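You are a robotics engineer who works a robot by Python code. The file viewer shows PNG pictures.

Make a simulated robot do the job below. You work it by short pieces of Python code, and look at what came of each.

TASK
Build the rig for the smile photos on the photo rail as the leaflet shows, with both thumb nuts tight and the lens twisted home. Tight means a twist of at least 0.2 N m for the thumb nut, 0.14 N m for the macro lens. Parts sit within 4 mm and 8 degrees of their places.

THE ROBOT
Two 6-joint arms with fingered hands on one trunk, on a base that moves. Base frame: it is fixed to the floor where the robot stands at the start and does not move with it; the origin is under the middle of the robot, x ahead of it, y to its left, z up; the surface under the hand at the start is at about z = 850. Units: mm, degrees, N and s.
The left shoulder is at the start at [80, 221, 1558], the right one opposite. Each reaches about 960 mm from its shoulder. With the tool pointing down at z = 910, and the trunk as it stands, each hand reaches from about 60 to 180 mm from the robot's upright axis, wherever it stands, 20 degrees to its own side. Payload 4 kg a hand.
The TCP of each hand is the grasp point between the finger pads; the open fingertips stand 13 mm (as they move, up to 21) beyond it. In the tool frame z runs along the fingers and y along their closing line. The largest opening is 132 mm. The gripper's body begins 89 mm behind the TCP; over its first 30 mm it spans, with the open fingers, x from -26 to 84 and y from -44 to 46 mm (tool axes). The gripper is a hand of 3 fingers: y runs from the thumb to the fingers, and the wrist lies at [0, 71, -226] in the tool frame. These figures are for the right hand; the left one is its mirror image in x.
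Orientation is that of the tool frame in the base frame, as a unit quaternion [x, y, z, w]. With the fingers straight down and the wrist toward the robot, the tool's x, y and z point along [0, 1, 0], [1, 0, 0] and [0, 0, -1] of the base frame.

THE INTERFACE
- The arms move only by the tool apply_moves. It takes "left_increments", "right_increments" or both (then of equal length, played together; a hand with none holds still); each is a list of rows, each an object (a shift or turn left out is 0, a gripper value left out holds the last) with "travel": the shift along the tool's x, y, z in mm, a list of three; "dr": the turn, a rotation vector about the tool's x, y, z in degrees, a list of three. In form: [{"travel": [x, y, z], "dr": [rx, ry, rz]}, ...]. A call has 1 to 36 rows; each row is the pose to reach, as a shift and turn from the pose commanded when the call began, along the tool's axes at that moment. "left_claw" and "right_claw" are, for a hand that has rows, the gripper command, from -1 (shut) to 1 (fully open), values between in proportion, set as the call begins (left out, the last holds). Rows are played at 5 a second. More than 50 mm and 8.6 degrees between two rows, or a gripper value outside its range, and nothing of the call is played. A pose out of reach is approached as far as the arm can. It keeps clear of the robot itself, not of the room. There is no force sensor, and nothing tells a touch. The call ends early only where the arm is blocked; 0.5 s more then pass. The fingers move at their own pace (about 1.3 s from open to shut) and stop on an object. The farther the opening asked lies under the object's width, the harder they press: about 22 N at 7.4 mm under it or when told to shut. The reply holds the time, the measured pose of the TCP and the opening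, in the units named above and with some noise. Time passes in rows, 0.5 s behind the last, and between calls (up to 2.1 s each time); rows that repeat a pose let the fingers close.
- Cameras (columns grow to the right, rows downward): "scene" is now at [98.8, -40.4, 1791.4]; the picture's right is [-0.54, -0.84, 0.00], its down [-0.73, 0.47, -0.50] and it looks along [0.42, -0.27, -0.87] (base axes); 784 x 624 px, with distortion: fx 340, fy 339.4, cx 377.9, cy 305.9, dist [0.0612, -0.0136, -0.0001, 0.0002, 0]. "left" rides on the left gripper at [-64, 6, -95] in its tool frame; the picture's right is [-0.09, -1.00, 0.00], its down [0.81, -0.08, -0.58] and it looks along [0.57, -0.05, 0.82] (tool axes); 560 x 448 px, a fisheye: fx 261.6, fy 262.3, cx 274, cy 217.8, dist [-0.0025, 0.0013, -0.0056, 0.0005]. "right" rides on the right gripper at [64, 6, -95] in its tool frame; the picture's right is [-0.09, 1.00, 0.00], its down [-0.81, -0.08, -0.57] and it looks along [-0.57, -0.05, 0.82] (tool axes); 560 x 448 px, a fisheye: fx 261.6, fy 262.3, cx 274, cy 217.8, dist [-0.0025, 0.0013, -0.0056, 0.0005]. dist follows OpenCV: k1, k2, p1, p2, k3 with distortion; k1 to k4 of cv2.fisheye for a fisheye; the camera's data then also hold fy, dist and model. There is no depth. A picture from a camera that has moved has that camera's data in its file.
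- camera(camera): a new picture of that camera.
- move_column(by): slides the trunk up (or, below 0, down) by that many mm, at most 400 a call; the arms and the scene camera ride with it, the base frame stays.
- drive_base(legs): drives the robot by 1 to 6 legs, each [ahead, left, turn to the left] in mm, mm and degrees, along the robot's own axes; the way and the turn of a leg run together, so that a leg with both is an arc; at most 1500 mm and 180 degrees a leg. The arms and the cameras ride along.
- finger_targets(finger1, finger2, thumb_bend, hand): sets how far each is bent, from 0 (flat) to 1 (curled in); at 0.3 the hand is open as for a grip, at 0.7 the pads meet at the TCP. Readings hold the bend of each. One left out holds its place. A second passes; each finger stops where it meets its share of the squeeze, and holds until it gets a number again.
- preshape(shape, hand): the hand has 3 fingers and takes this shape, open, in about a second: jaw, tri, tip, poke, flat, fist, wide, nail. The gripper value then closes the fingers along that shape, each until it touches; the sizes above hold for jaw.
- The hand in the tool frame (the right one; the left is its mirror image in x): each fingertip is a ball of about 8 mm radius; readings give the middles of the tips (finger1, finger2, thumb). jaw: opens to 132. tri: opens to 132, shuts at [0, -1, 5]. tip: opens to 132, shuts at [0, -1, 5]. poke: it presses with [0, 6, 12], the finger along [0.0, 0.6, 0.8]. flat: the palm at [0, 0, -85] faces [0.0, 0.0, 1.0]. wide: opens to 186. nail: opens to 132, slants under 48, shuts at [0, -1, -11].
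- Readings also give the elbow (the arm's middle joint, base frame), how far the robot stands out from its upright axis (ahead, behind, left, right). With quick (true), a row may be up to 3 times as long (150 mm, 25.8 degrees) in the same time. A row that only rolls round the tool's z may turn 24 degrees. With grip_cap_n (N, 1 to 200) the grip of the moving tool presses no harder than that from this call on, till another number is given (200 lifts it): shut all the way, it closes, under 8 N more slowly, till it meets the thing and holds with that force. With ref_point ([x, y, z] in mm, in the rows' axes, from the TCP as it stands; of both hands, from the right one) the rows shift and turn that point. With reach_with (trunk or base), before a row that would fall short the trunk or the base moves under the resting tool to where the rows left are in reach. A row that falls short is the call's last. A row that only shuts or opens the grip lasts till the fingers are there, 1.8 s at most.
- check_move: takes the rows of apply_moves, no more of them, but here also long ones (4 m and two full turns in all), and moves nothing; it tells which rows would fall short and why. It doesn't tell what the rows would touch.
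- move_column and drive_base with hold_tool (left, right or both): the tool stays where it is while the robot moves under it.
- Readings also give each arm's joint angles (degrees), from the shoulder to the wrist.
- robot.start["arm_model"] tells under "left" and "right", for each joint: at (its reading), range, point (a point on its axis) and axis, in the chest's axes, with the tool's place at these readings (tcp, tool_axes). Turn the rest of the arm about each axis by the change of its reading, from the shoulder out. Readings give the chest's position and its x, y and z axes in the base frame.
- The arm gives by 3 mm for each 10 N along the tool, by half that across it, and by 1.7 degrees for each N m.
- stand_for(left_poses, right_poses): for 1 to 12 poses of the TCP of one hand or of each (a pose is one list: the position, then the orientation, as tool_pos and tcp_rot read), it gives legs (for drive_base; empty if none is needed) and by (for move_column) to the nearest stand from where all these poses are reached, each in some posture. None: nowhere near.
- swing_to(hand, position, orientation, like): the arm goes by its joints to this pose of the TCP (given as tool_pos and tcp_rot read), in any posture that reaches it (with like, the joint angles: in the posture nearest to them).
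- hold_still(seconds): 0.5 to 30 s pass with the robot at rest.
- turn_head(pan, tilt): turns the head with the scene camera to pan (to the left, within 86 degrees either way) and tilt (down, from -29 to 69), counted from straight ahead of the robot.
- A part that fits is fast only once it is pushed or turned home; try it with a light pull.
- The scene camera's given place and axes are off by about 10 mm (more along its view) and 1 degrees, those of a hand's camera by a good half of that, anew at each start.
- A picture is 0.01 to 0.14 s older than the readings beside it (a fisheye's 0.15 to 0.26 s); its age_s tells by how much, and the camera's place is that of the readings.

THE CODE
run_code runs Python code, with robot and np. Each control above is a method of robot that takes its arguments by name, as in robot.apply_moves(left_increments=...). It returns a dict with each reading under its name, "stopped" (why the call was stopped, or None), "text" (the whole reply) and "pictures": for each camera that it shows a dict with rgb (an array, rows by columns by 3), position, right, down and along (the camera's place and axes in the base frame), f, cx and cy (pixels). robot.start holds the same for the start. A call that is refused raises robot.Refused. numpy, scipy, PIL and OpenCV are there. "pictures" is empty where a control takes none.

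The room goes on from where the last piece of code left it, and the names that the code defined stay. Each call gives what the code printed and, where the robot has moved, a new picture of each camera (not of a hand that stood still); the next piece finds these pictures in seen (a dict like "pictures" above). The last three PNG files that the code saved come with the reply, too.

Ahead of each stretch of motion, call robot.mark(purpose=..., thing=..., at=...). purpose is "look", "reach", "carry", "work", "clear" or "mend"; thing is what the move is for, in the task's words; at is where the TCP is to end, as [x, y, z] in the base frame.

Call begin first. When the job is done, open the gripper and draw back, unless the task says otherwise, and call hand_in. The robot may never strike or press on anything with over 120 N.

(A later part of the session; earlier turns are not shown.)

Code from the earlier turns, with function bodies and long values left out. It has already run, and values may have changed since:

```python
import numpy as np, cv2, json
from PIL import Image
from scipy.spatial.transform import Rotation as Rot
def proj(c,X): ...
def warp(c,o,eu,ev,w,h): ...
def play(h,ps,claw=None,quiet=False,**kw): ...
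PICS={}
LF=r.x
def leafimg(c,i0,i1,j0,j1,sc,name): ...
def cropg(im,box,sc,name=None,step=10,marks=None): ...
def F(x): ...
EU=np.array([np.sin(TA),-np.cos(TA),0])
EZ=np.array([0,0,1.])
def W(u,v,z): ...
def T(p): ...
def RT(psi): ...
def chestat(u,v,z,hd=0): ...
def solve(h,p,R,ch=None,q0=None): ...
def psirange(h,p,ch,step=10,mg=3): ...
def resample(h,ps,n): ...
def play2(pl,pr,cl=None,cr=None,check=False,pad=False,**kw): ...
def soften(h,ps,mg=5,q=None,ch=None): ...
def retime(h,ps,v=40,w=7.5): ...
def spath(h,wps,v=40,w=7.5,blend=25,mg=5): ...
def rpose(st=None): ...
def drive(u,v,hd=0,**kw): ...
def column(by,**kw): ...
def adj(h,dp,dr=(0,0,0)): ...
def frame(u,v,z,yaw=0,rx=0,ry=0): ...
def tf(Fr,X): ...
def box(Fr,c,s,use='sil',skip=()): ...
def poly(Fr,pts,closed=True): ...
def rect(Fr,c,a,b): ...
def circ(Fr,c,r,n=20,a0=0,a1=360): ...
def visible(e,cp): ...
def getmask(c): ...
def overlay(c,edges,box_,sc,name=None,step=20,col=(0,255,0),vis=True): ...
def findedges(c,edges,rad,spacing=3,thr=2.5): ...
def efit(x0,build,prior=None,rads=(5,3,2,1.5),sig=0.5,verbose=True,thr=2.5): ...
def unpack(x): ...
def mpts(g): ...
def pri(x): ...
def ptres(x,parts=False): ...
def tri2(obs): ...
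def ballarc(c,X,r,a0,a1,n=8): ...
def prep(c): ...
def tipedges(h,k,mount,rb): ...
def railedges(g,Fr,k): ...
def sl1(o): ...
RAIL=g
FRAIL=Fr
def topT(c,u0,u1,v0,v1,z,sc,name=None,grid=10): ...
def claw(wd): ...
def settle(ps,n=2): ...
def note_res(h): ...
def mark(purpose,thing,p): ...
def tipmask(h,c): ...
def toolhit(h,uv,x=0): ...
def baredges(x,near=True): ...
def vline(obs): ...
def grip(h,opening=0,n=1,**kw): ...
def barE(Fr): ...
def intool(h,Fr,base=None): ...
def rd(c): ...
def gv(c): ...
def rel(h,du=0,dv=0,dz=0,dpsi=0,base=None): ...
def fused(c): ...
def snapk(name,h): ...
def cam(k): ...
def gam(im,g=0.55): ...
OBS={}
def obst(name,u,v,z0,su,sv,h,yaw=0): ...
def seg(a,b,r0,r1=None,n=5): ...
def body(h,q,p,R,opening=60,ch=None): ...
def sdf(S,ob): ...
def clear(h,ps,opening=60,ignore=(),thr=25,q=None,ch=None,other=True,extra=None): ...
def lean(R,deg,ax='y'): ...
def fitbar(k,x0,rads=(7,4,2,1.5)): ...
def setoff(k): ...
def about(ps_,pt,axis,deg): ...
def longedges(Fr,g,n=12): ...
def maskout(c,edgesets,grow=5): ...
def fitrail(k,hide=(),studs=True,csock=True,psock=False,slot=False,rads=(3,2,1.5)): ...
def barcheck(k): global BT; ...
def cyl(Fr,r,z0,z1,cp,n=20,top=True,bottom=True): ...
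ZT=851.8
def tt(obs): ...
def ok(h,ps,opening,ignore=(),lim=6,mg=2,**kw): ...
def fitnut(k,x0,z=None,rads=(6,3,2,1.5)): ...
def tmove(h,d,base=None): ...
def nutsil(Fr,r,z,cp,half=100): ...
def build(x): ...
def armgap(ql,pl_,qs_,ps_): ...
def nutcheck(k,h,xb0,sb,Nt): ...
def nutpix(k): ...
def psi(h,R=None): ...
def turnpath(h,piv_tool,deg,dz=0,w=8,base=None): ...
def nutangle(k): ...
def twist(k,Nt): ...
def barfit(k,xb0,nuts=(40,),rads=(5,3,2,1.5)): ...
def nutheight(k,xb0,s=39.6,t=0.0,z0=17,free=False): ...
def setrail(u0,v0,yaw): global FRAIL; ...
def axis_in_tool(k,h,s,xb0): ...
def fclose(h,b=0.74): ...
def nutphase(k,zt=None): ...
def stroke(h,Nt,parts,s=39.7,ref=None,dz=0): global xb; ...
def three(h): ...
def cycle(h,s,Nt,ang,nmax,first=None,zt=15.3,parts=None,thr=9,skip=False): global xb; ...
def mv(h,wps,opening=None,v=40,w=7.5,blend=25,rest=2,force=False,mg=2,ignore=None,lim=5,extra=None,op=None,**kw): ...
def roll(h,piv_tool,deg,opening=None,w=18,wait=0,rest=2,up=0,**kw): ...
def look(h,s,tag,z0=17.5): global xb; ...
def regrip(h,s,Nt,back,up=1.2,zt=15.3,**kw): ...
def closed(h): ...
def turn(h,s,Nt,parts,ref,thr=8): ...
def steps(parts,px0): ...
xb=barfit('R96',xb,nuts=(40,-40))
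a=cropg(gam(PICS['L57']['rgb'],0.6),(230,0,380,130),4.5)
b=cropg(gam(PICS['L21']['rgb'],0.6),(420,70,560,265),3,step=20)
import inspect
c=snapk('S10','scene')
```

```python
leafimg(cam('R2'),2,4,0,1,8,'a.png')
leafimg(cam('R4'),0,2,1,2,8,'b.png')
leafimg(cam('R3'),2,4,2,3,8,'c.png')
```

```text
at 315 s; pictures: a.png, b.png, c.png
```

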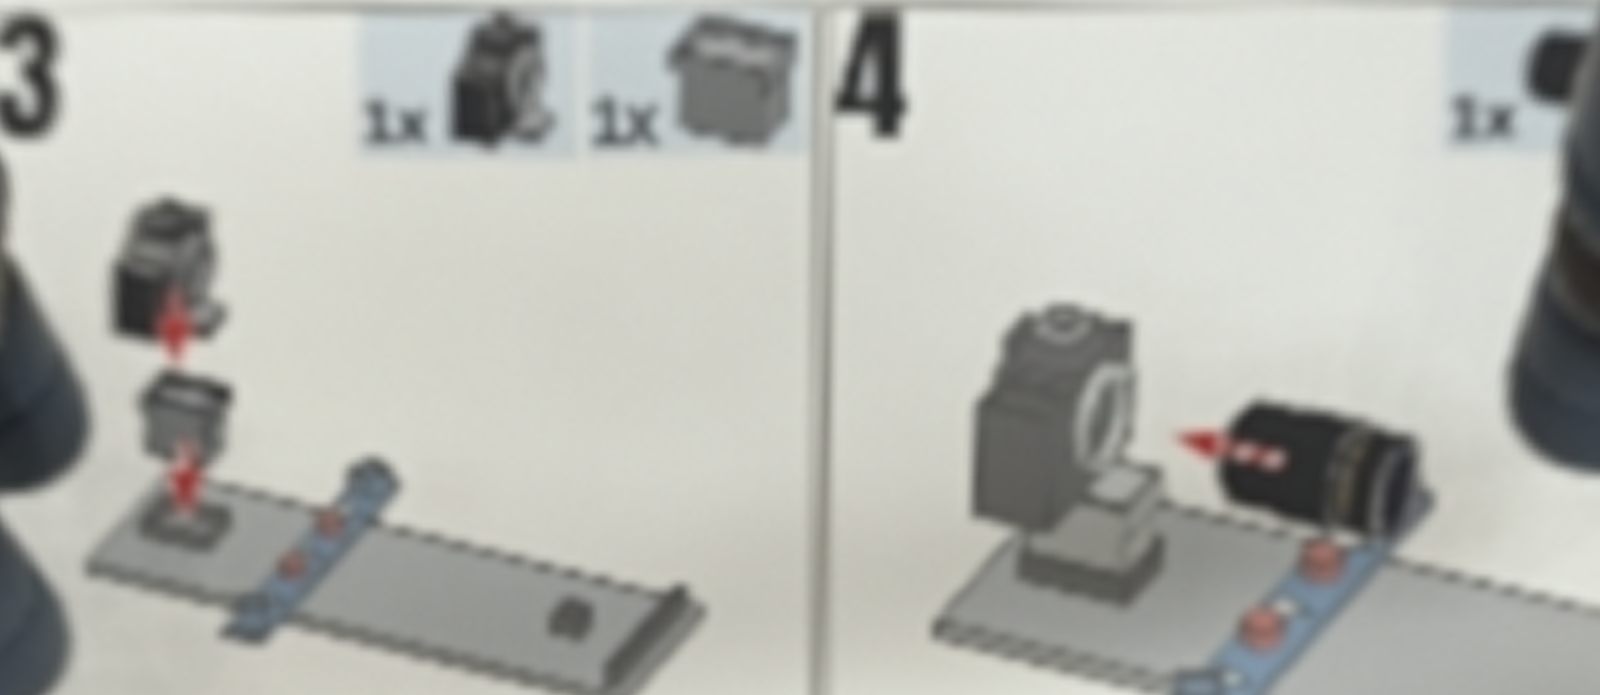

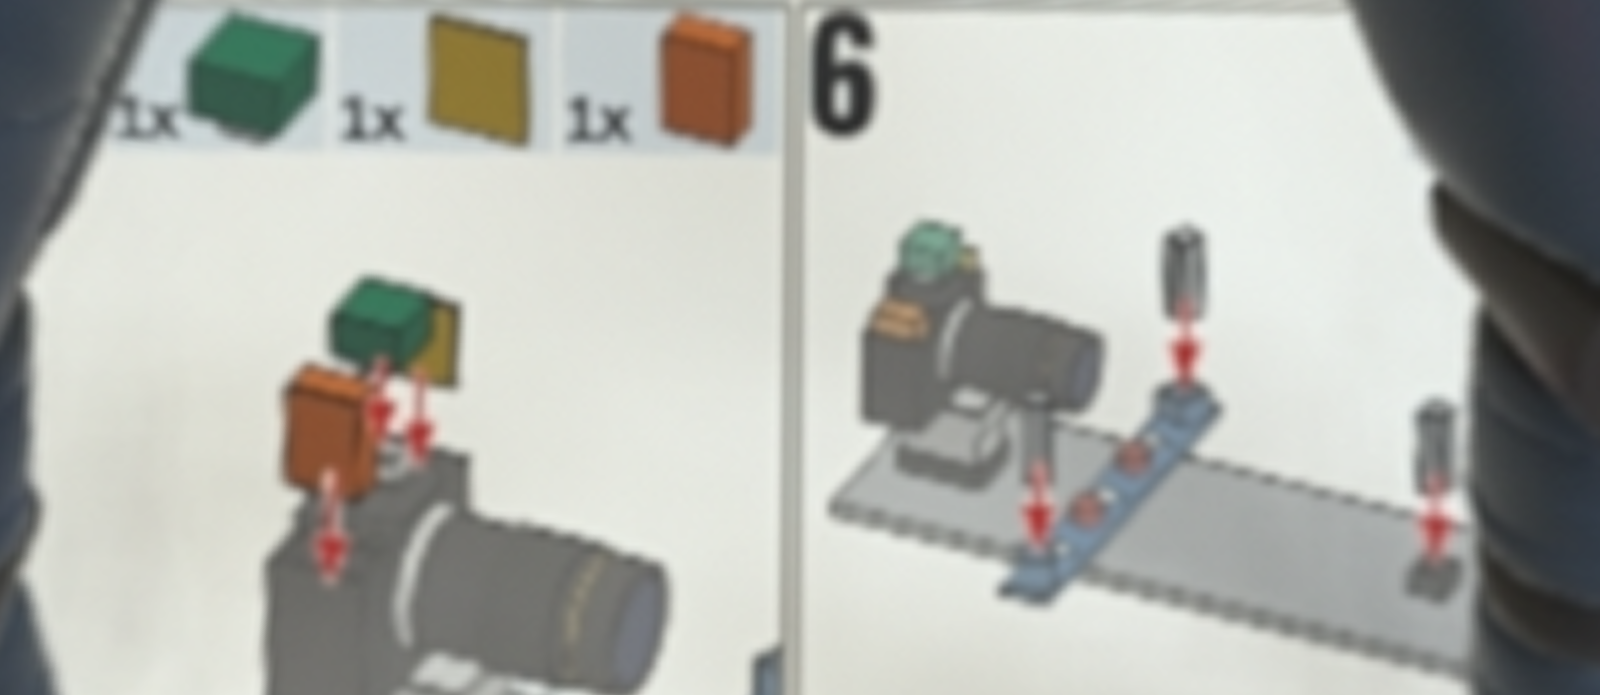

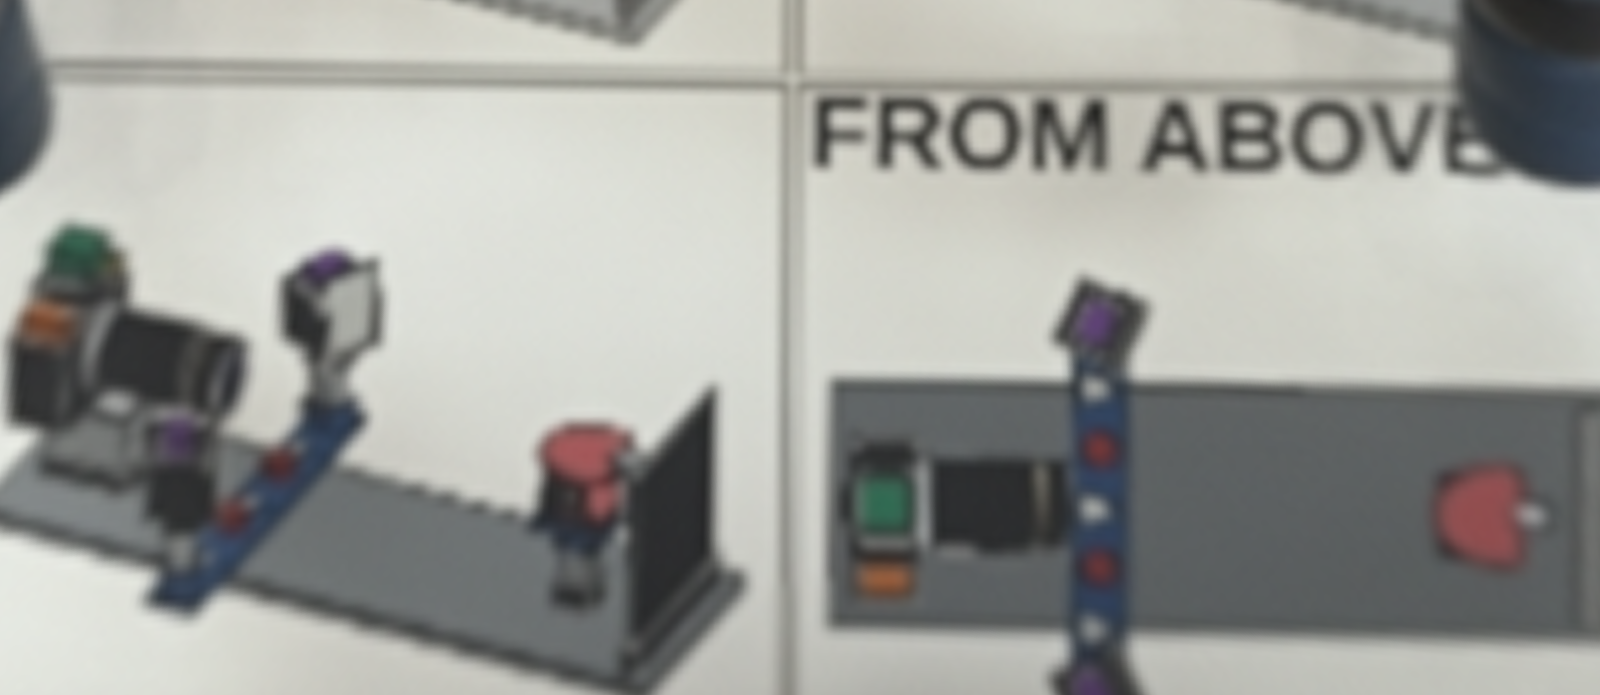

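```python
def views(p,minr=0,keys=None):
    out=[]
    for k in (keys or PICS):
        if k[0]=='S' or k=='R4old':continue
        try:c=cam(k)
        except Exception as e:continue
        uv=proj(c,np.array([p]))[0]
        if not np.isfinite(uv).all():continue
        if not(15<uv[0]<545 and 15<uv[1]<433) or np.hypot(uv[0]-274,uv[1]-218)>265:continue
        m=PICS[k].get('mask');
        if m is not None and m[int(uv[1]),int(uv[0])]==0:continue
        d=p-c['position'];out.append((k,int(np.linalg.norm(d)),tuple(uv.round().astype(int)),tuple(T(c['position']).round().astype(int)),PICS[k].get('stand')))
    return sorted(out,key=lambda a:a[1])
def sheet(p,keys,rad=60,px=330,name='a.png',cols=4,g=0.75):
    ims=[]
    for k in keys:
        c=cam(k);d=p-c['position'];n=np.linalg.norm(d);z=d/n;x=np.cross(z,EZ);x=x/np.linalg.norm(x) if np.linalg.norm(x)>.05 else EU;y=np.cross(z,x)
        s=2*rad/px;im=warp(c,p-x*rad-y*rad,x*s,y*s,px,px).copy();im=(255*(im/255.)**g).astype(np.uint8);cv2.putText(im,k,(3,14),0,.5,(255,0,0),1);ims.append(im)
    while len(ims)%cols:ims.append(np.zeros_like(ims[0]))
    Image.fromarray(np.vstack([np.hstack(ims[i:i+cols]) for i in range(0,len(ims),cols)])).save(name)
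for v in views(W(-160,790,885))[:30]:print(v)
print()
for v in views(W(-298,885,910))[:30]:print(v)
```

```text
('L20', 86, (np.int64(462), np.int64(70)), (np.int64(-106), np.int64(786), np.int64(952)), 1)
('L19', 112, (np.int64(416), np.int64(65)), (np.int64(-105), np.int64(785), np.int64(983)), 1)
('L21', 181, (np.int64(358), np.int64(54)), (np.int64(-106), np.int64(787), np.int64(1059)), 1)
('L48', 255, (np.int64(528), np.int64(266)), (np.int64(-214), np.int64(558), np.int64(976)), 1)
('L52', 255, (np.int64(530), np.int64(266)), (np.int64(-215), np.int64(557), np.int64(975)), 1)
('L55', 255, (np.int64(530), np.int64(267)), (np.int64(-215), np.int64(557), np.int64(975)), 1)
('L40', 257, (np.int64(526), np.int64(269)), (np.int64(-214), np.int64(556), np.int64(977)), 1)
('L44', 257, (np.int64(525), np.int64(272)), (np.int64(-213), np.int64(555), np.int64(975)), 1)
('R87', 261, (np.int64(20), np.int64(246)), (np.int64(-88), np.int64(562), np.int64(990)), 1)
('R88', 261, (np.int64(18), np.int64(248)), (np.int64(-89), np.int64(561), np.int64(988)), 1)
('R90', 272, (np.int64(500), np.int64(287)), (np.int64(-220), np.int64(544), np.int64(987)), 1)
('L22', 273, (np.int64(185), np.int64(353)), (np.int64(-110), np.int64(542), np.int64(990)), 1)
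('L35', 287, (np.int64(370), np.int64(371)), (np.int64(-185), np.int64(518), np.int64(976)), 1)
('L53', 289, (np.int64(167), np.int64(368)), (np.int64(-128), np.int64(517), np.int64(976)), 1)
('L49', 290, (np.int64(170), np.int64(367)), (np.int64(-126), np.int64(517), np.int64(978)), 1)
('L46', 291, (np.int64(168), np.int64(367)), (np.int64(-128), np.int64(516), np.int64(977)), 1)
('L37', 292, (np.int64(219), np.int64(382)), (np.int64(-140), np.int64(512), np.int64(974)), 1)
('L38', 293, (np.int64(219), np.int64(380)), (np.int64(-141), np.int64(512), np.int64(976)), 1)
('R89', 300, (np.int64(359), np.int64(368)), (np.int64(-181), np.int64(508), np.int64(987)), 1)
('L18', 310, (np.int64(306), np.int64(373)), (np.int64(-145), np.int64(499), np.int64(993)), 1)
('L16', 324, (np.int64(264), np.int64(399)), (np.int64(-139), np.int64(477), np.int64(968)), 1)
('L57', 327, (np.int64(166), np.int64(32)), (np.int64(-266), np.int64(863), np.int64(1187)), 1)
('L15', 330, (np.int64(294), np.int64(398)), (np.int64(-106), np.int64(475), np.int64(971)), 1)
('R8', 353, (np.int64(486), np.int64(289)), (np.int64(177), np.int64(878), np.int64(949)), 1)
('R69', 378, (np.int64(183), np.int64(386)), (np.int64(-123), np.int64(428), np.int64(989)), 1)
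('R74', 378, (np.int64(185), np.int64(385)), (np.int64(-123), np.int64(428), np.int64(989)), 1)
('R9', 428, (np.int64(519), np.int64(236)), (np.int64(224), np.int64(813), np.int64(1075)), 1)
('L1', 429, (np.int64(332), np.int64(300)), (np.int64(-190), np.int64(441), np.int64(1134)), 0)
('R6', 542, (np.int64(348), np.int64(344)), (np.int64(252), np.int64(522), np.int64(1117)), 1)
('R5', 615, (np.int64(169), np.int64(312)), (np.int64(117), np.int64(337), np.int64(1197)), 0)

('L21', 261, (np.int64(508), np.int64(184)), (np.int64(-106), np.int64(787), np.int64(1059)), 1)
('L57', 279, (np.int64(311), np.int64(69)), (np.int64(-266), np.int64(863), np.int64(1187)), 1)
('L35', 389, (np.int64(482), np.int64(368)), (np.int64(-185), np.int64(518), np.int64(976)), 1)
('L39', 389, (np.int64(494), np.int64(361)), (np.int64(-187), np.int64(518), np.int64(976)), 1)
('R87', 393, (np.int64(45), np.int64(346)), (np.int64(-88), np.int64(562), np.int64(990)), 1)
('R88', 393, (np.int64(44), np.int64(347)), (np.int64(-89), np.int64(561), np.int64(988)), 1)
('L1', 508, (np.int64(415), np.int64(317)), (np.int64(-190), np.int64(441), np.int64(1134)), 0)
('R9', 551, (np.int64(506), np.int64(308)), (np.int64(224), np.int64(813), np.int64(1075)), 1)
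('R6', 690, (np.int64(353), np.int64(380)), (np.int64(252), np.int64(522), np.int64(1117)), 1)
('R5', 744, (np.int64(184), np.int64(354)), (np.int64(117), np.int64(337), np.int64(1197)), 0)
at 315 s; pictures: none, as the robot has not moved
```

```python
sheet(W(-160,790,880),['L20','L19','L21','L57','L48','R87','L22','L35','L18','R8','R9','L1'],60,380,'a.png')
sheet(W(-298,885,910),['L21','L57','L35','R87','L1','R9','R6','L20'],100,380,'b.png',g=0.6)
```

```text
at 315 s; pictures: a.png, b.png
```

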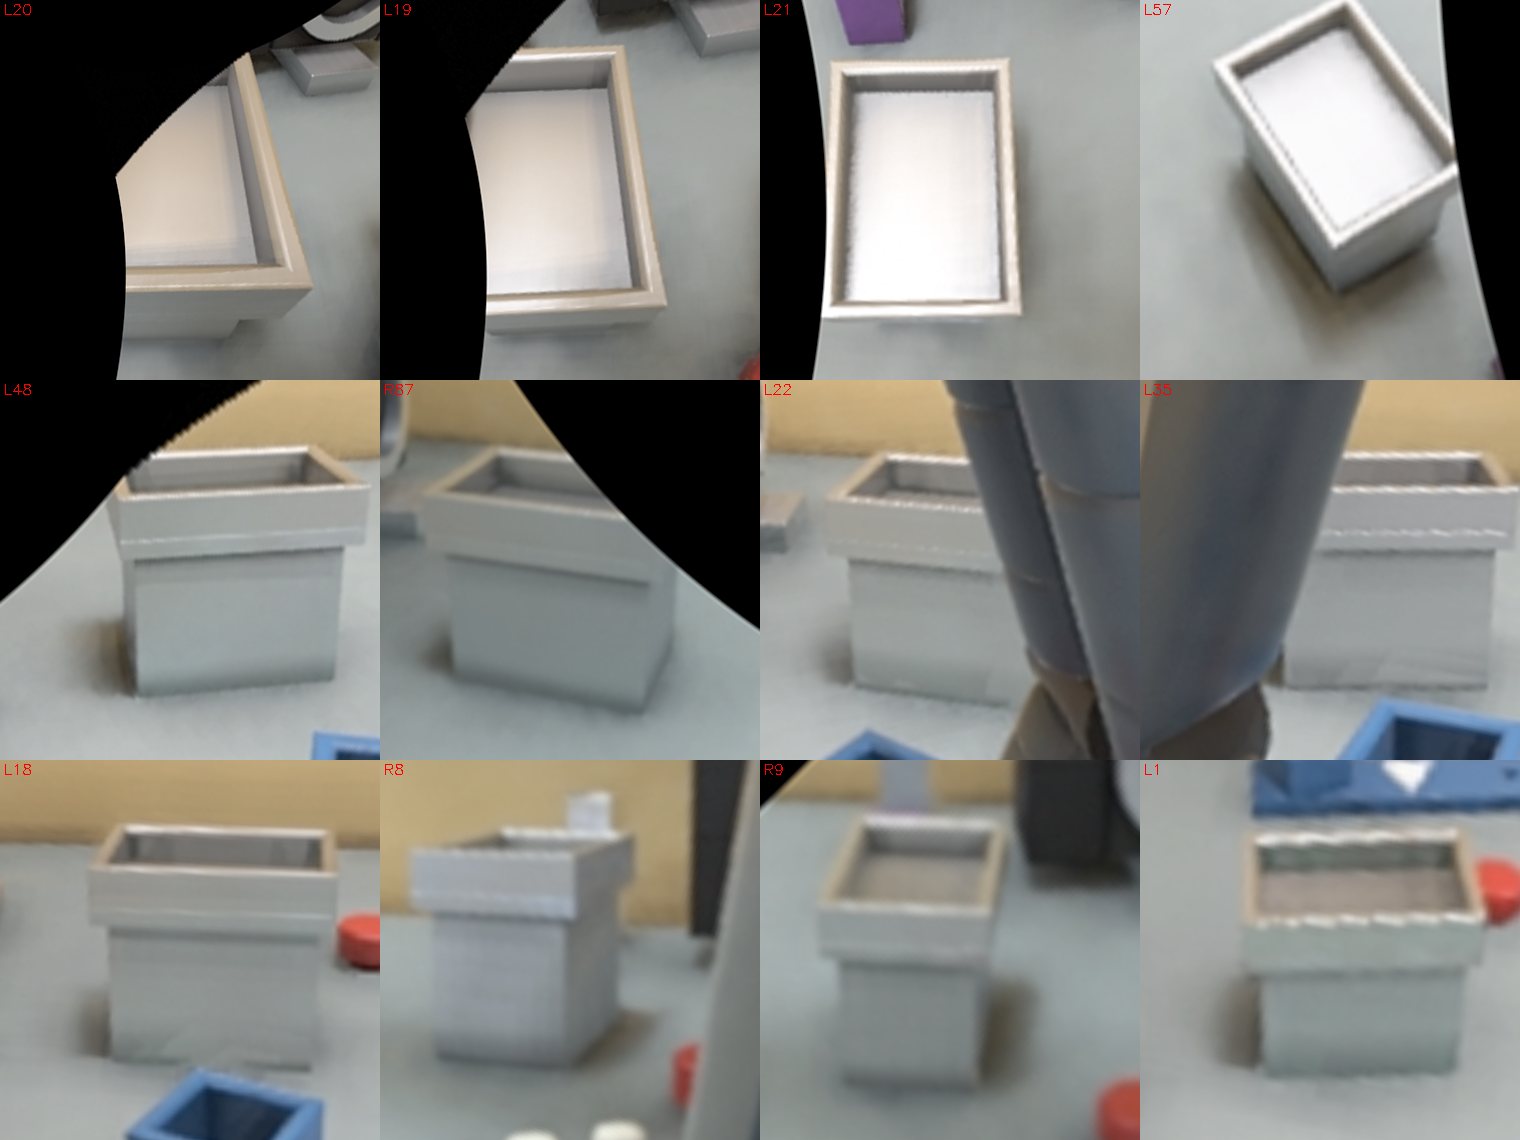

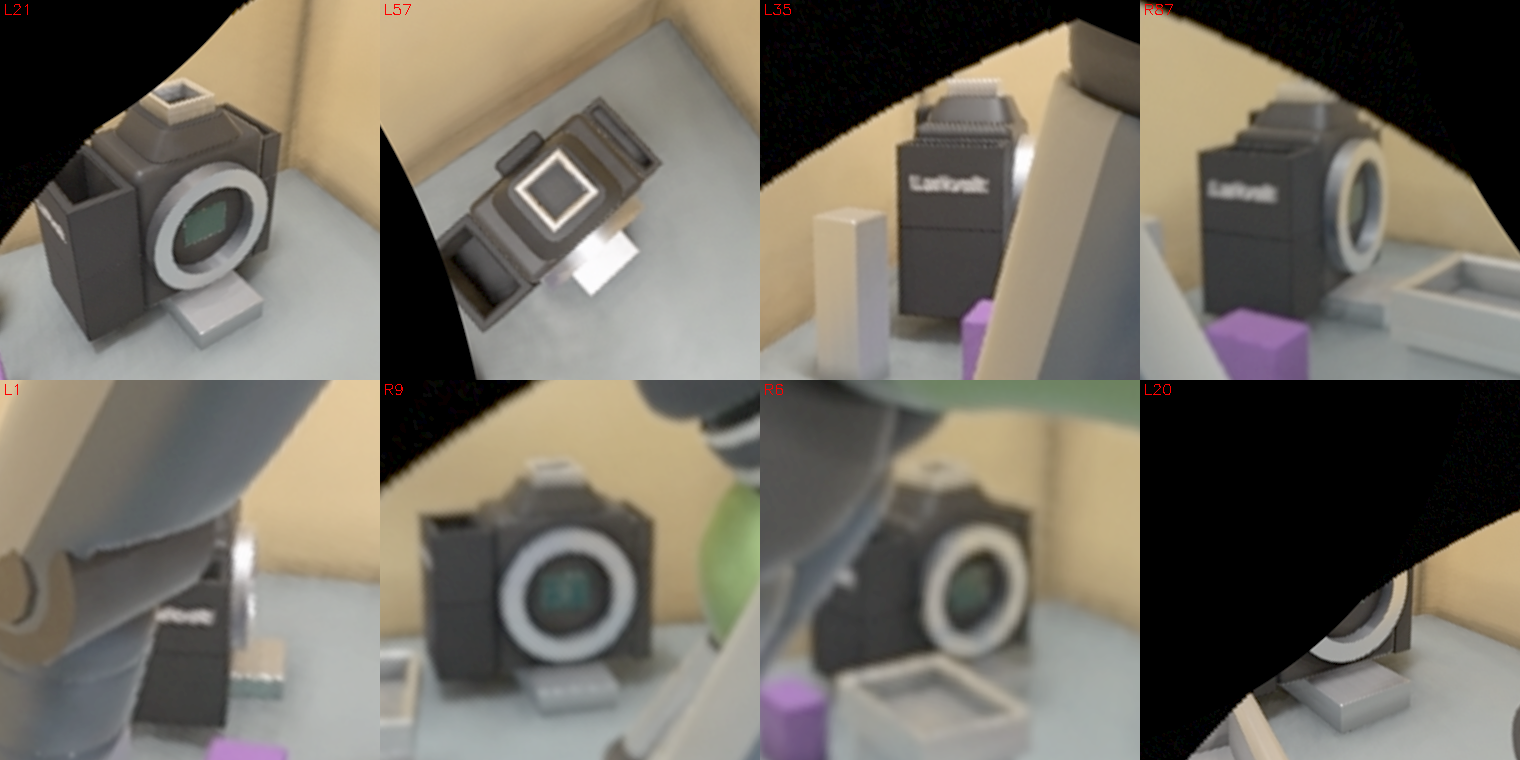

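```python
def shiftcam(c,d):
    c=dict(c);c['position']=np.array(c['position'])+d[:3]
    if len(d)>3:
        Q=Rot.from_rotvec(np.radians(d[3:6])).as_matrix()
        for k in('right','down','along'):c[k]=Q@np.array(c[k])
    return c
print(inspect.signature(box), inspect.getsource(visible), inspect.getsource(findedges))
print(tt([('L21',(296,85)),('L57',(131,58))]) if False else '')
cropg(PICS['L21']['rgb'],(280,0,430,100),7,'a.png')
cropg(PICS['L57']['rgb'],(105,0,205,70),10,'b.png')
c=cam('L18');uv=proj(c,np.array([W(-160,790,880)]))[0].astype(int);cropg(c['rgb'],(uv[0]-45,uv[1]-40,uv[0]+45,uv[1]+40),10,'c.png');
```

```text
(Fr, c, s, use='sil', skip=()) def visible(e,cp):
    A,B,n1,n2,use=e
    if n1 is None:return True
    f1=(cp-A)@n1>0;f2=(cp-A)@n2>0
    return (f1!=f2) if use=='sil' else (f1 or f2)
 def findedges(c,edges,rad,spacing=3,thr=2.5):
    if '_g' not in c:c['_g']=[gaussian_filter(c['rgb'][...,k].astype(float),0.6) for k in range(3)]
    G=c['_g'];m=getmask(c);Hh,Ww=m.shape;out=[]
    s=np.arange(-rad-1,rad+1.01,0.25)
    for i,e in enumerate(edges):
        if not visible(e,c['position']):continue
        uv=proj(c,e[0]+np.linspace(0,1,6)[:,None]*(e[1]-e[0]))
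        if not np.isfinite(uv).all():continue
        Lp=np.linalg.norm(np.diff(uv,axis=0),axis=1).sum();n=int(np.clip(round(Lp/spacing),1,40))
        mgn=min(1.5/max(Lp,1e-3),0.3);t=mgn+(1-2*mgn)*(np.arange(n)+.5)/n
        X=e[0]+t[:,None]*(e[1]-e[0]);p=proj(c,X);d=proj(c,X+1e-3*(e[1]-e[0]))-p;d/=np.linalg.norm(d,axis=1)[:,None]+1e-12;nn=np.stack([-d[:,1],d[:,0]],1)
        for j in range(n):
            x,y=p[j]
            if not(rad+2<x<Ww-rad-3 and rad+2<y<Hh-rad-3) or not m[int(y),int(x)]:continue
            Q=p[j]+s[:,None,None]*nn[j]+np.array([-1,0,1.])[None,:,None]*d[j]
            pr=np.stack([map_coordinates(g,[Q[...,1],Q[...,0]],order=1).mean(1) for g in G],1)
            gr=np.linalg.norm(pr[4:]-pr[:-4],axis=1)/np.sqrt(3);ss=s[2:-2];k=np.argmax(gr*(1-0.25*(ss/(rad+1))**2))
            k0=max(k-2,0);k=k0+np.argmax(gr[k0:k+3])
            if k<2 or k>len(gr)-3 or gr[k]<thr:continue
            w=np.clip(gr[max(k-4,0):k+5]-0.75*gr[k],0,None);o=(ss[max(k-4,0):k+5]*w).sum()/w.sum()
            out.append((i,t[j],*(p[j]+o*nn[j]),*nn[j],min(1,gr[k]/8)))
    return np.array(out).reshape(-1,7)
at 315 s; pictures: a.png, b.png, c.png
```

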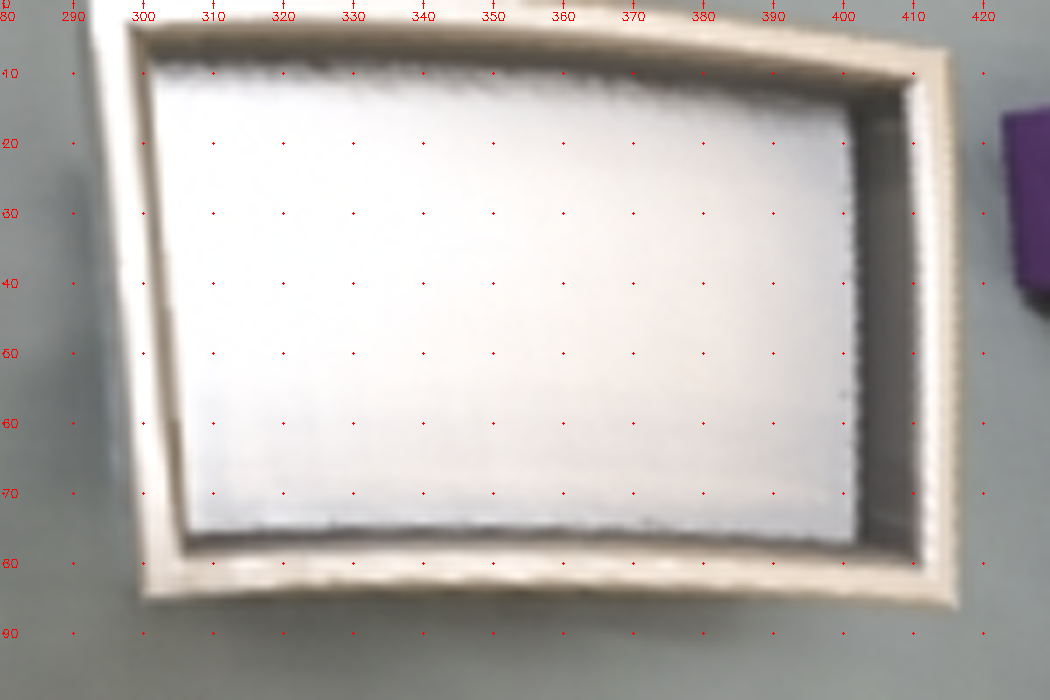

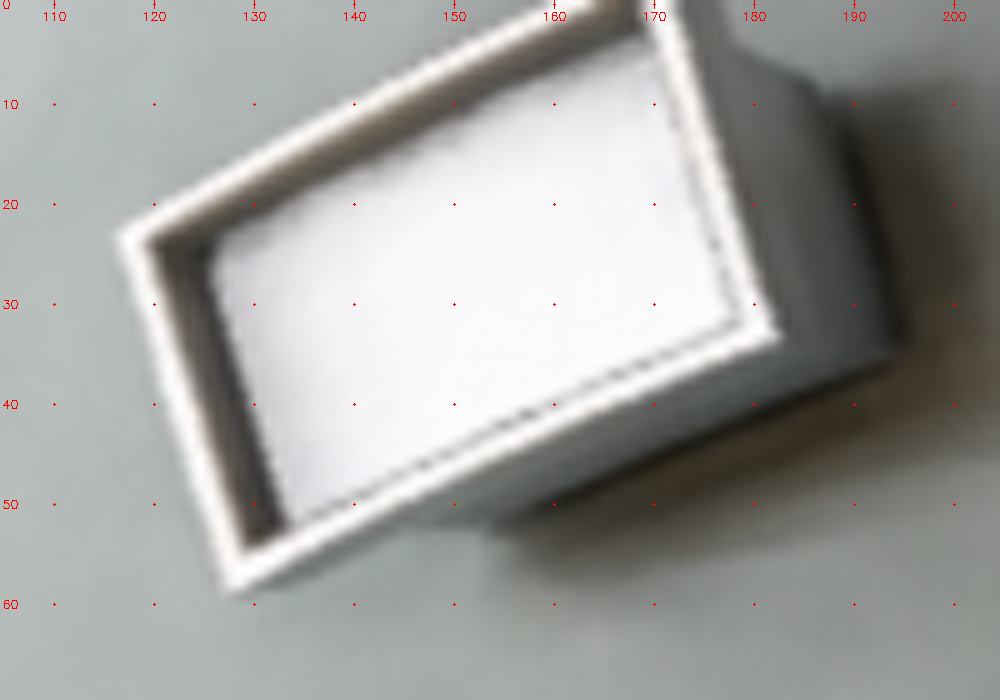

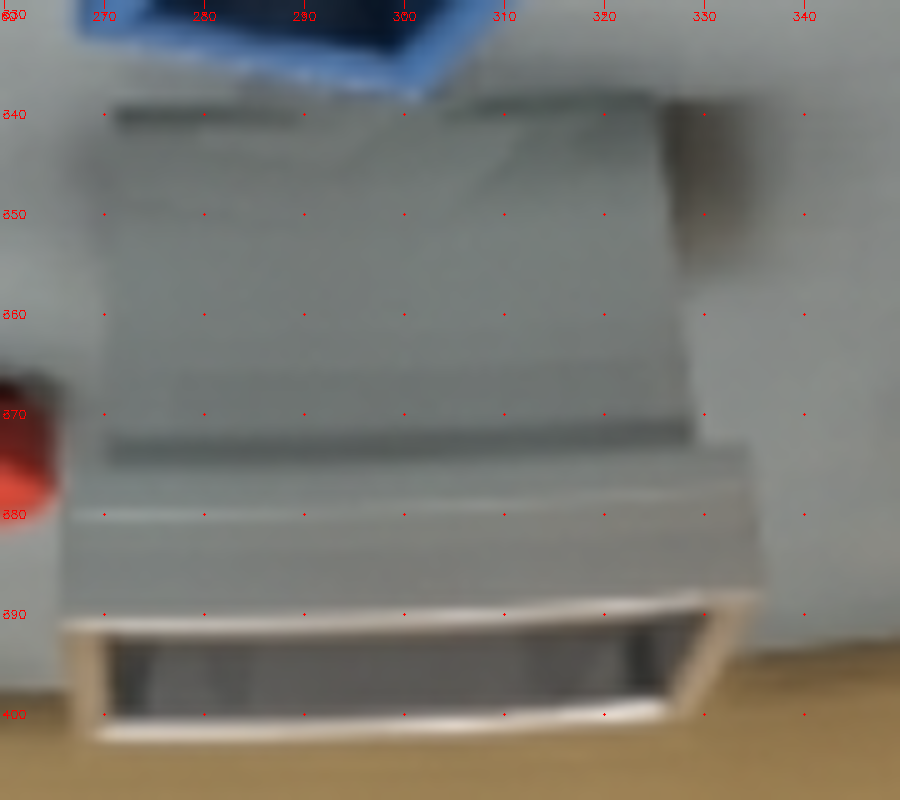

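```python
print(tt([('L21',(299.5,85)),('L57',(127.5,59)),('L18',(268.5,402.5))]))
print(tt([('L21',(416.5,86)),('L57',(182.5,33.5)),('L18',(329,400.5))]))
print(tt([('L21',(415.5,6.5)),('L18',(335.5,387.5))]))
print(tt([('L57',(116,23)),('L18',(265.5,391))]))
def riserE(Fr,g,cp=None,full=True):
    a1,b1,h1,a2,b2,h2,a3,b3,zf=g[:9]
    E=box(Fr,[0,0,(h1+h2)/2],[a2,b2,h2-h1],'sil')+rect(Fr,[0,0,h2],a3,b3)
    E+=[e for e in box(Fr,[0,0,(h1+h2)/2],[a2,b2,h2-h1],'all',skip=('top','vert'))]
    E2=box(Fr,[0,0,h1/2],[a1,b1,h1],'sil',skip=('top',))
    return E,E2
def occl(E,cp,boxes,n=6):
    """split the edges and drop pieces hidden by solid boxes (Fr,c,s)"""
    out=[]
    for e in E:
        for i in range(n):
            A=e[0]+(e[1]-e[0])*i/n;B=e[0]+(e[1]-e[0])*(i+1)/n
            out.append((A,B)+tuple(e[2:]))
    return out
def hidden(X,cp,boxes,eps=0.3):
    for Fr,c_,s in boxes:
        o=Fr[1].T@(X-Fr[0])-np.array(c_);d=Fr[1].T@(cp-X);hs=np.array(s)/2-eps
        with np.errstate(divide='ignore',invalid='ignore'):
            t1=(-hs-o)/d;t2=(hs-o)/d
        lo=np.minimum(t1,t2).max();hi=np.maximum(t1,t2).min()
        if hi>max(lo,0) and lo<1:return True
    return False
def split(E,L=8):
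    out=[]
    for e in E:
        n=max(1,int(round(np.linalg.norm(e[1]-e[0])/L)))
        for i in range(n):out.append((e[0]+(e[1]-e[0])*i/n,e[0]+(e[1]-e[0])*(i+1)/n)+tuple(e[2:]))
    return out
def splitn(E,ns):
    out=[]
    for e,n in zip(E,ns):
        for i in range(n):out.append((e[0]+(e[1]-e[0])*i/n,e[0]+(e[1]-e[0])*(i+1)/n)+tuple(e[2:]))
    return out
class Vis:
    """fixes which pieces of the edges are in view, from the start values"""
    def __init__(s,c,E,boxes,L=12):
        s.ns=[max(1,int(round(np.linalg.norm(e[1]-e[0])/L))) for e in E];S=splitn(E,s.ns);cp=np.array(c['position'])
        s.keep=[i for i,e in enumerate(S) if visible(e,cp) and not any(hidden(e[0]+t*(e[1]-e[0]),cp,boxes) for t in(.1,.5,.9))]
    def __call__(s,E):
        S=splitn(E,s.ns);return [S[i] for i in s.keep]
```

```text
(array([-117.4,  804.4,  915.2]), [[0.3, -0.2], [-0.9, 0.9], [0.3, -0.5]])
(array([-185.9,  807.4,  916. ]), [[0.2, 0.2], [-1.0, 0.4], [0.9, -0.6]])
(array([-187.3,  759.1,  916.1]), [[-0.8, -0.1], [1.1, 0.4]])
(array([-119.3,  756.5,  915.3]), [[-1.1, 0.5], [0.8, -0.4]])
at 315 s; pictures: none, as the robot has not moved
```

```python
def riserM(Fr,g):
    a1,b1,h1,a2,b2,h2,a3,b3,zf,ox=g
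    Bx=[(Fr,[0,0,h1/2],[a1,b1,h1]),(Fr,[ox,0,(h1+h2)/2],[a2,b2,h2-h1])]
    E=box(*Bx[1],'sil')+rect(Fr,[ox,0,h2],a3,b3)+box(*Bx[0],'sil',skip=('top',))+[e for e in box(*Bx[1],'all',skip=('top','vert'))]
    return E,Bx
def mfit(keys,model,x0,sig0,dsig=(1.2,1.2,1.2,.15,.15,.15),rads=(3,2,1.5),hide={},thr=2.5,L=12):
    """model(x)->(E,boxes); each view gets a small pose correction"""
    x0=np.array(x0,float);n=len(x0);cs=[maskout(cam(k),hide.get(k,())) for k in keys];E,Bx=model(x0);V=[Vis(c,E,Bx,L) for c in cs];nd=len(dsig)
    def build(x):
        E,_=model(x[:n]);return [(shiftcam(c,x[n+nd*i:n+nd*i+nd]) if nd else c,V[i](E)) for i,c in enumerate(cs)]
    X0=np.r_[x0,np.zeros(nd*len(keys))];S=np.r_[sig0,np.tile(dsig,len(keys))]
    x,sd=efit(X0,build,lambda x:(x-X0)/S,rads=rads,thr=thr);B=build(x)
    print('x',x[:n].round(2));print('sd',sd[:n].round(2))
    if nd:print('view shifts',{k:T(x[n+nd*i:n+nd*i+3]).round(1).tolist() for i,k in enumerate(keys)})
    return x[:n],B
def showfit(B,name,px=400,pad=12,cols=4,g=.75):
    ims=[]
    for c,E in B:
        uv=np.vstack([proj(c,np.array([e[0],e[1]])) for e in E]);uv=uv[np.isfinite(uv).all(1)];uv=np.clip(uv,[0,0],[559,447])
        m=(uv.min(0)+uv.max(0))/2;r=int(min((uv.max(0)-uv.min(0)).max()/2+pad,224));x0=int(np.clip(m[0]-r,0,560-2*r));y0=int(np.clip(m[1]-r,0,448-2*r))
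        c2=dict(c);c2['rgb']=(255*(c['rgb']/255.)**g).astype(np.uint8)
        im=overlay(c2,E,(x0,y0,x0+2*r,y0+2*r),px/(2*r),None,step=1000);ims.append(cv2.resize(im,(px,px)))
    cols=min(cols,len(ims))
    while len(ims)%cols:ims.append(np.zeros_like(ims[0]))
    Image.fromarray(np.vstack([np.hstack(ims[i:i+cols]) for i in range(0,len(ims),cols)])).save(name)
mod=lambda x:riserM(frame(x[0],x[1],x[2],x[3]),x[4:])
xr,B=mfit(['L21','L19','L57','L18','L48','R8','R9','L22'],mod,[-152.5,781.8,ZT,-2.3,56,40,47,68,48,63.8,61,41,52,0],[3,3,.5,2,4,4,4,3,3,3,3,3,1,2])
showfit(B,'a.png')
```

```text
n,med px [(214, 0.17), (216, 0.16), (70, 0.14), (109, 0.13), (163, 0.13), (108, 0.4), (90, 0.34), (84, 0.12)]
x [-152.73  781.12  851.86   -2.69   56.33   38.7    45.94   65.46   46.85   63.19   61.19   42.09   52.      0.15]
sd [0.52 0.53 0.4  0.11 0.32 0.39 0.18 0.24 0.18 0.21 0.23 0.16 1.   0.13]
view shifts {'L21': [0.0, -0.9, -1.5], 'L19': [-1.0, 0.1, 0.4], 'L57': [0.5, -0.3, 1.2], 'L18': [0.4, 0.2, -0.9], 'L48': [-0.2, -1.9, -0.0], 'R8': [-1.5, 1.6, -1.4], 'R9': [-0.2, 0.7, 0.3], 'L22': [1.9, 0.5, 1.7]}
at 315 s; pictures: a.png
```

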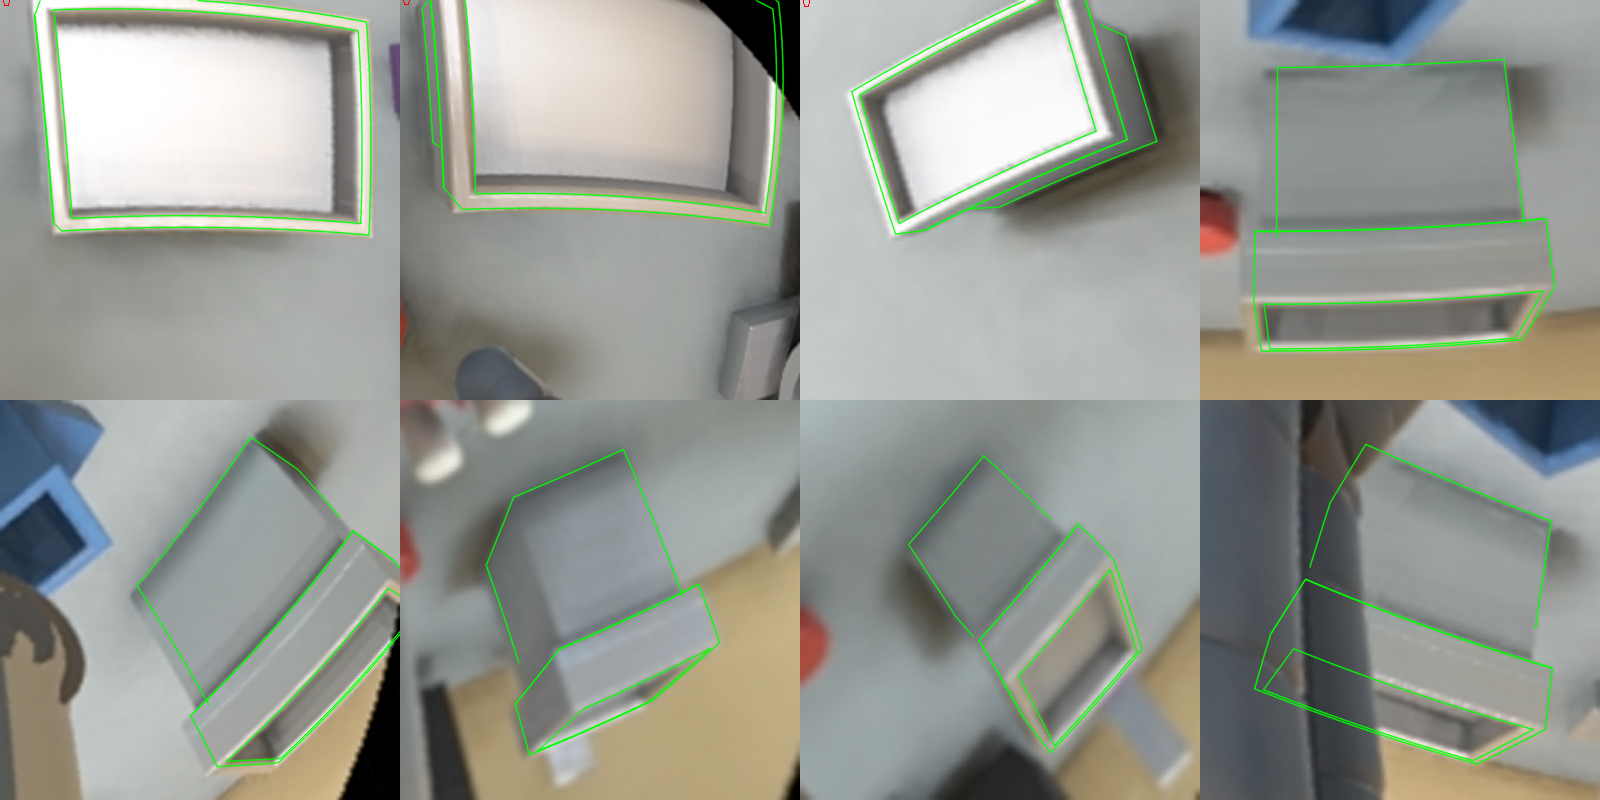

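```python
def faceimg(k,Fr,o,ex,ey,x0,x1,y0,y1,sc=8,grid=10,g=.75,c=None,contrast=None):
    """rectified view of a plane of frame Fr (origin o, axes ex, ey in Fr); y up"""
    c=c or cam(k);O=tf(Fr,np.array(o,float));ex=Fr[1]@np.array(ex,float);ey=Fr[1]@np.array(ey,float)
    w=int((x1-x0)*sc);h=int((y1-y0)*sc);im=warp(c,O+ex*x0+ey*y1,ex/sc,-ey/sc,w,h).copy();im=(255*(im/255.)**g)
    if contrast:im=(im-contrast[0])*255/(contrast[1]-contrast[0])
    im=np.clip(im,0,255).astype(np.uint8)
    for y in range(int(np.ceil(y0/grid))*grid,int(y1)+1,grid):
        py=int(round((y1-y)*sc));cv2.putText(im,str(y),(1,py+4),0,0.38,(255,0,0),1)
        for x in range(int(np.ceil(x0/grid))*grid,int(x1)+1,grid):cv2.circle(im,(int(round((x-x0)*sc)),py),1,(255,0,0),-1)
    for x in range(int(np.ceil(x0/grid))*grid,int(x1)+1,grid):cv2.putText(im,str(x),(int(round((x-x0)*sc))-10,11),0,0.38,(255,0,0),1)
    cv2.putText(im,k,(3,h-5),0,.5,(255,255,0),1)
    return im
def save(ims,name,cols=3):
    H=max(i.shape[0] for i in ims);Wd=max(i.shape[1] for i in ims);ims=[np.pad(i,((0,H-i.shape[0]),(0,Wd-i.shape[1]),(0,0))) for i in ims];cols=min(cols,len(ims))
    while len(ims)%cols:ims.append(np.zeros_like(ims[0]))
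    Image.fromarray(np.vstack([np.hstack(ims[i:i+cols]) for i in range(0,len(ims),cols)])).save(name)
Fr_=frame(-152.4,781.6,ZT,-2.5)
save([faceimg(k,Fr_,[0,-20,0],[1,0,0],[0,0,1],-42,42,-8,75,6,5*2,contrast=(80,220)) for k in('L18','L48','L1')]+[faceimg(k,Fr_,[29,0,0],[0,1,0],[0,0,1],-42,42,-8,75,6,contrast=(80,220)) for k in('R8','R9')]+[faceimg('L21',Fr_,[0,0,63.5],[1,0,0],[0,1,0],-42,42,-41,42,6)],'a.png')
print(RAIL)
for v in views(W(-280,527.6,880))[:14]:print(v)
```

```text
{'u0': -72.2, 'v0': 531.6, 'zr': 865.6, 'yaw': 1.1, 'L': np.float64(533.4337519745832), 'Wd': np.float64(167.90497679064111), 'uc': np.float64(-207.77716459993655), 'a': np.float64(64.17108377563551), 'b': np.float64(48.61460638663722), 'h1': np.float64(18.144166753294215), 'up': np.float64(176.712862817673), 's': np.float64(27.595571960062223), 'h2': np.float64(20.162432956276945), 'us': np.float64(249.36140548483735), 'w': np.float64(12.155182700173198), 'l': np.float64(147.50952172449584), 'h3': np.float64(21.94002363005599), 'ust': -82.9, 'd': np.float64(40.27417167458887), 'hs': 17.5}
('R93', 152, (np.int64(55), np.int64(89)), (np.int64(-211), np.int64(612), np.int64(987)), 1)
('L0', 164, (np.int64(265), np.int64(161)), (np.int64(-218), np.int64(549), np.int64(1031)), 0)
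('L17', 168, (np.int64(517), np.int64(232)), (np.int64(-139), np.int64(478), np.int64(957)), 1)
('L37', 168, (np.int64(504), np.int64(199)), (np.int64(-140), np.int64(512), np.int64(974)), 1)
('R65', 168, (np.int64(498), np.int64(144)), (np.int64(-191), np.int64(434), np.int64(988)), 1)
('L38', 169, (np.int64(502), np.int64(196)), (np.int64(-141), np.int64(512), np.int64(976)), 1)
('R94', 170, (np.int64(53), np.int64(167)), (np.int64(-194), np.int64(629), np.int64(987)), 1)
('L16', 173, (np.int64(507), np.int64(221)), (np.int64(-139), np.int64(477), np.int64(968)), 1)
('R71', 174, (np.int64(56), np.int64(174)), (np.int64(-147), np.int64(560), np.int64(989)), 1)
('L18', 178, (np.int64(508), np.int64(132)), (np.int64(-145), np.int64(499), np.int64(993)), 1)
('R81', 179, (np.int64(66), np.int64(203)), (np.int64(-141), np.int64(564), np.int64(988)), 1)
('L46', 180, (np.int64(476), np.int64(239)), (np.int64(-128), np.int64(516), np.int64(977)), 1)
('L50', 180, (np.int64(480), np.int64(242)), (np.int64(-127), np.int64(517), np.int64(975)), 1)
('L51', 180, (np.int64(482), np.int64(243)), (np.int64(-127), np.int64(517), np.int64(974)), 1)
at 315 s; pictures: a.png
```

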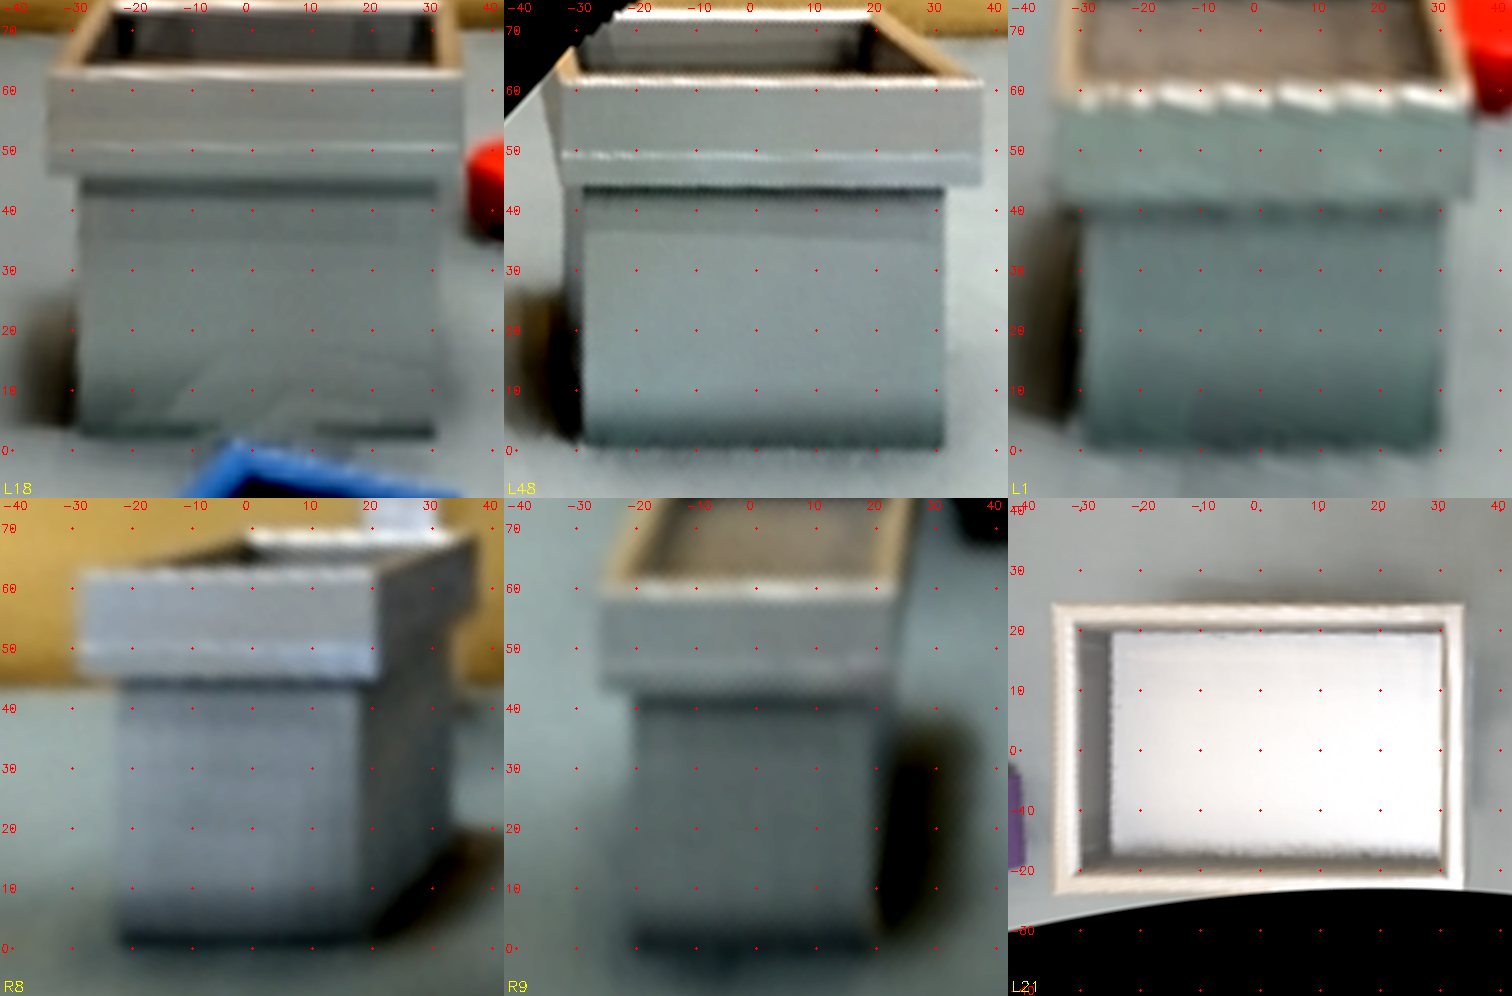

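```python
Fs=(tf(FRAIL,np.array([RAIL['uc'],0,0])),FRAIL[1]);print(T(Fs[0]))
ks=[v[0] for v in views(W(-280,527.6,880))];print(ks)
save([faceimg(k,Fs,[0,0,18],[1,0,0],[0,1,0],-50,50,-40,40,5,g=.55) for k in('R93','R94','R81','L0','L37','L18','L46','L50','R65')],'a.png')
```

```text
[-279.94  527.61  865.6 ]
['R93', 'L0', 'L17', 'L37', 'R65', 'L38', 'R94', 'L16', 'R71', 'L18', 'R81', 'L46', 'L50', 'L51', 'L53', 'R82', 'L43', 'L47', 'L54', 'L33', 'L34', 'L41', 'L42', 'L49', 'L32', 'R66', 'R16', 'R62', 'L27', 'L29', 'L24', 'L25', 'R95', 'L23', 'L22', 'L15', 'R88', 'R87', 'R83', 'R84', 'R96', 'L1', 'R5', 'R6']
at 315 s; pictures: a.png
```

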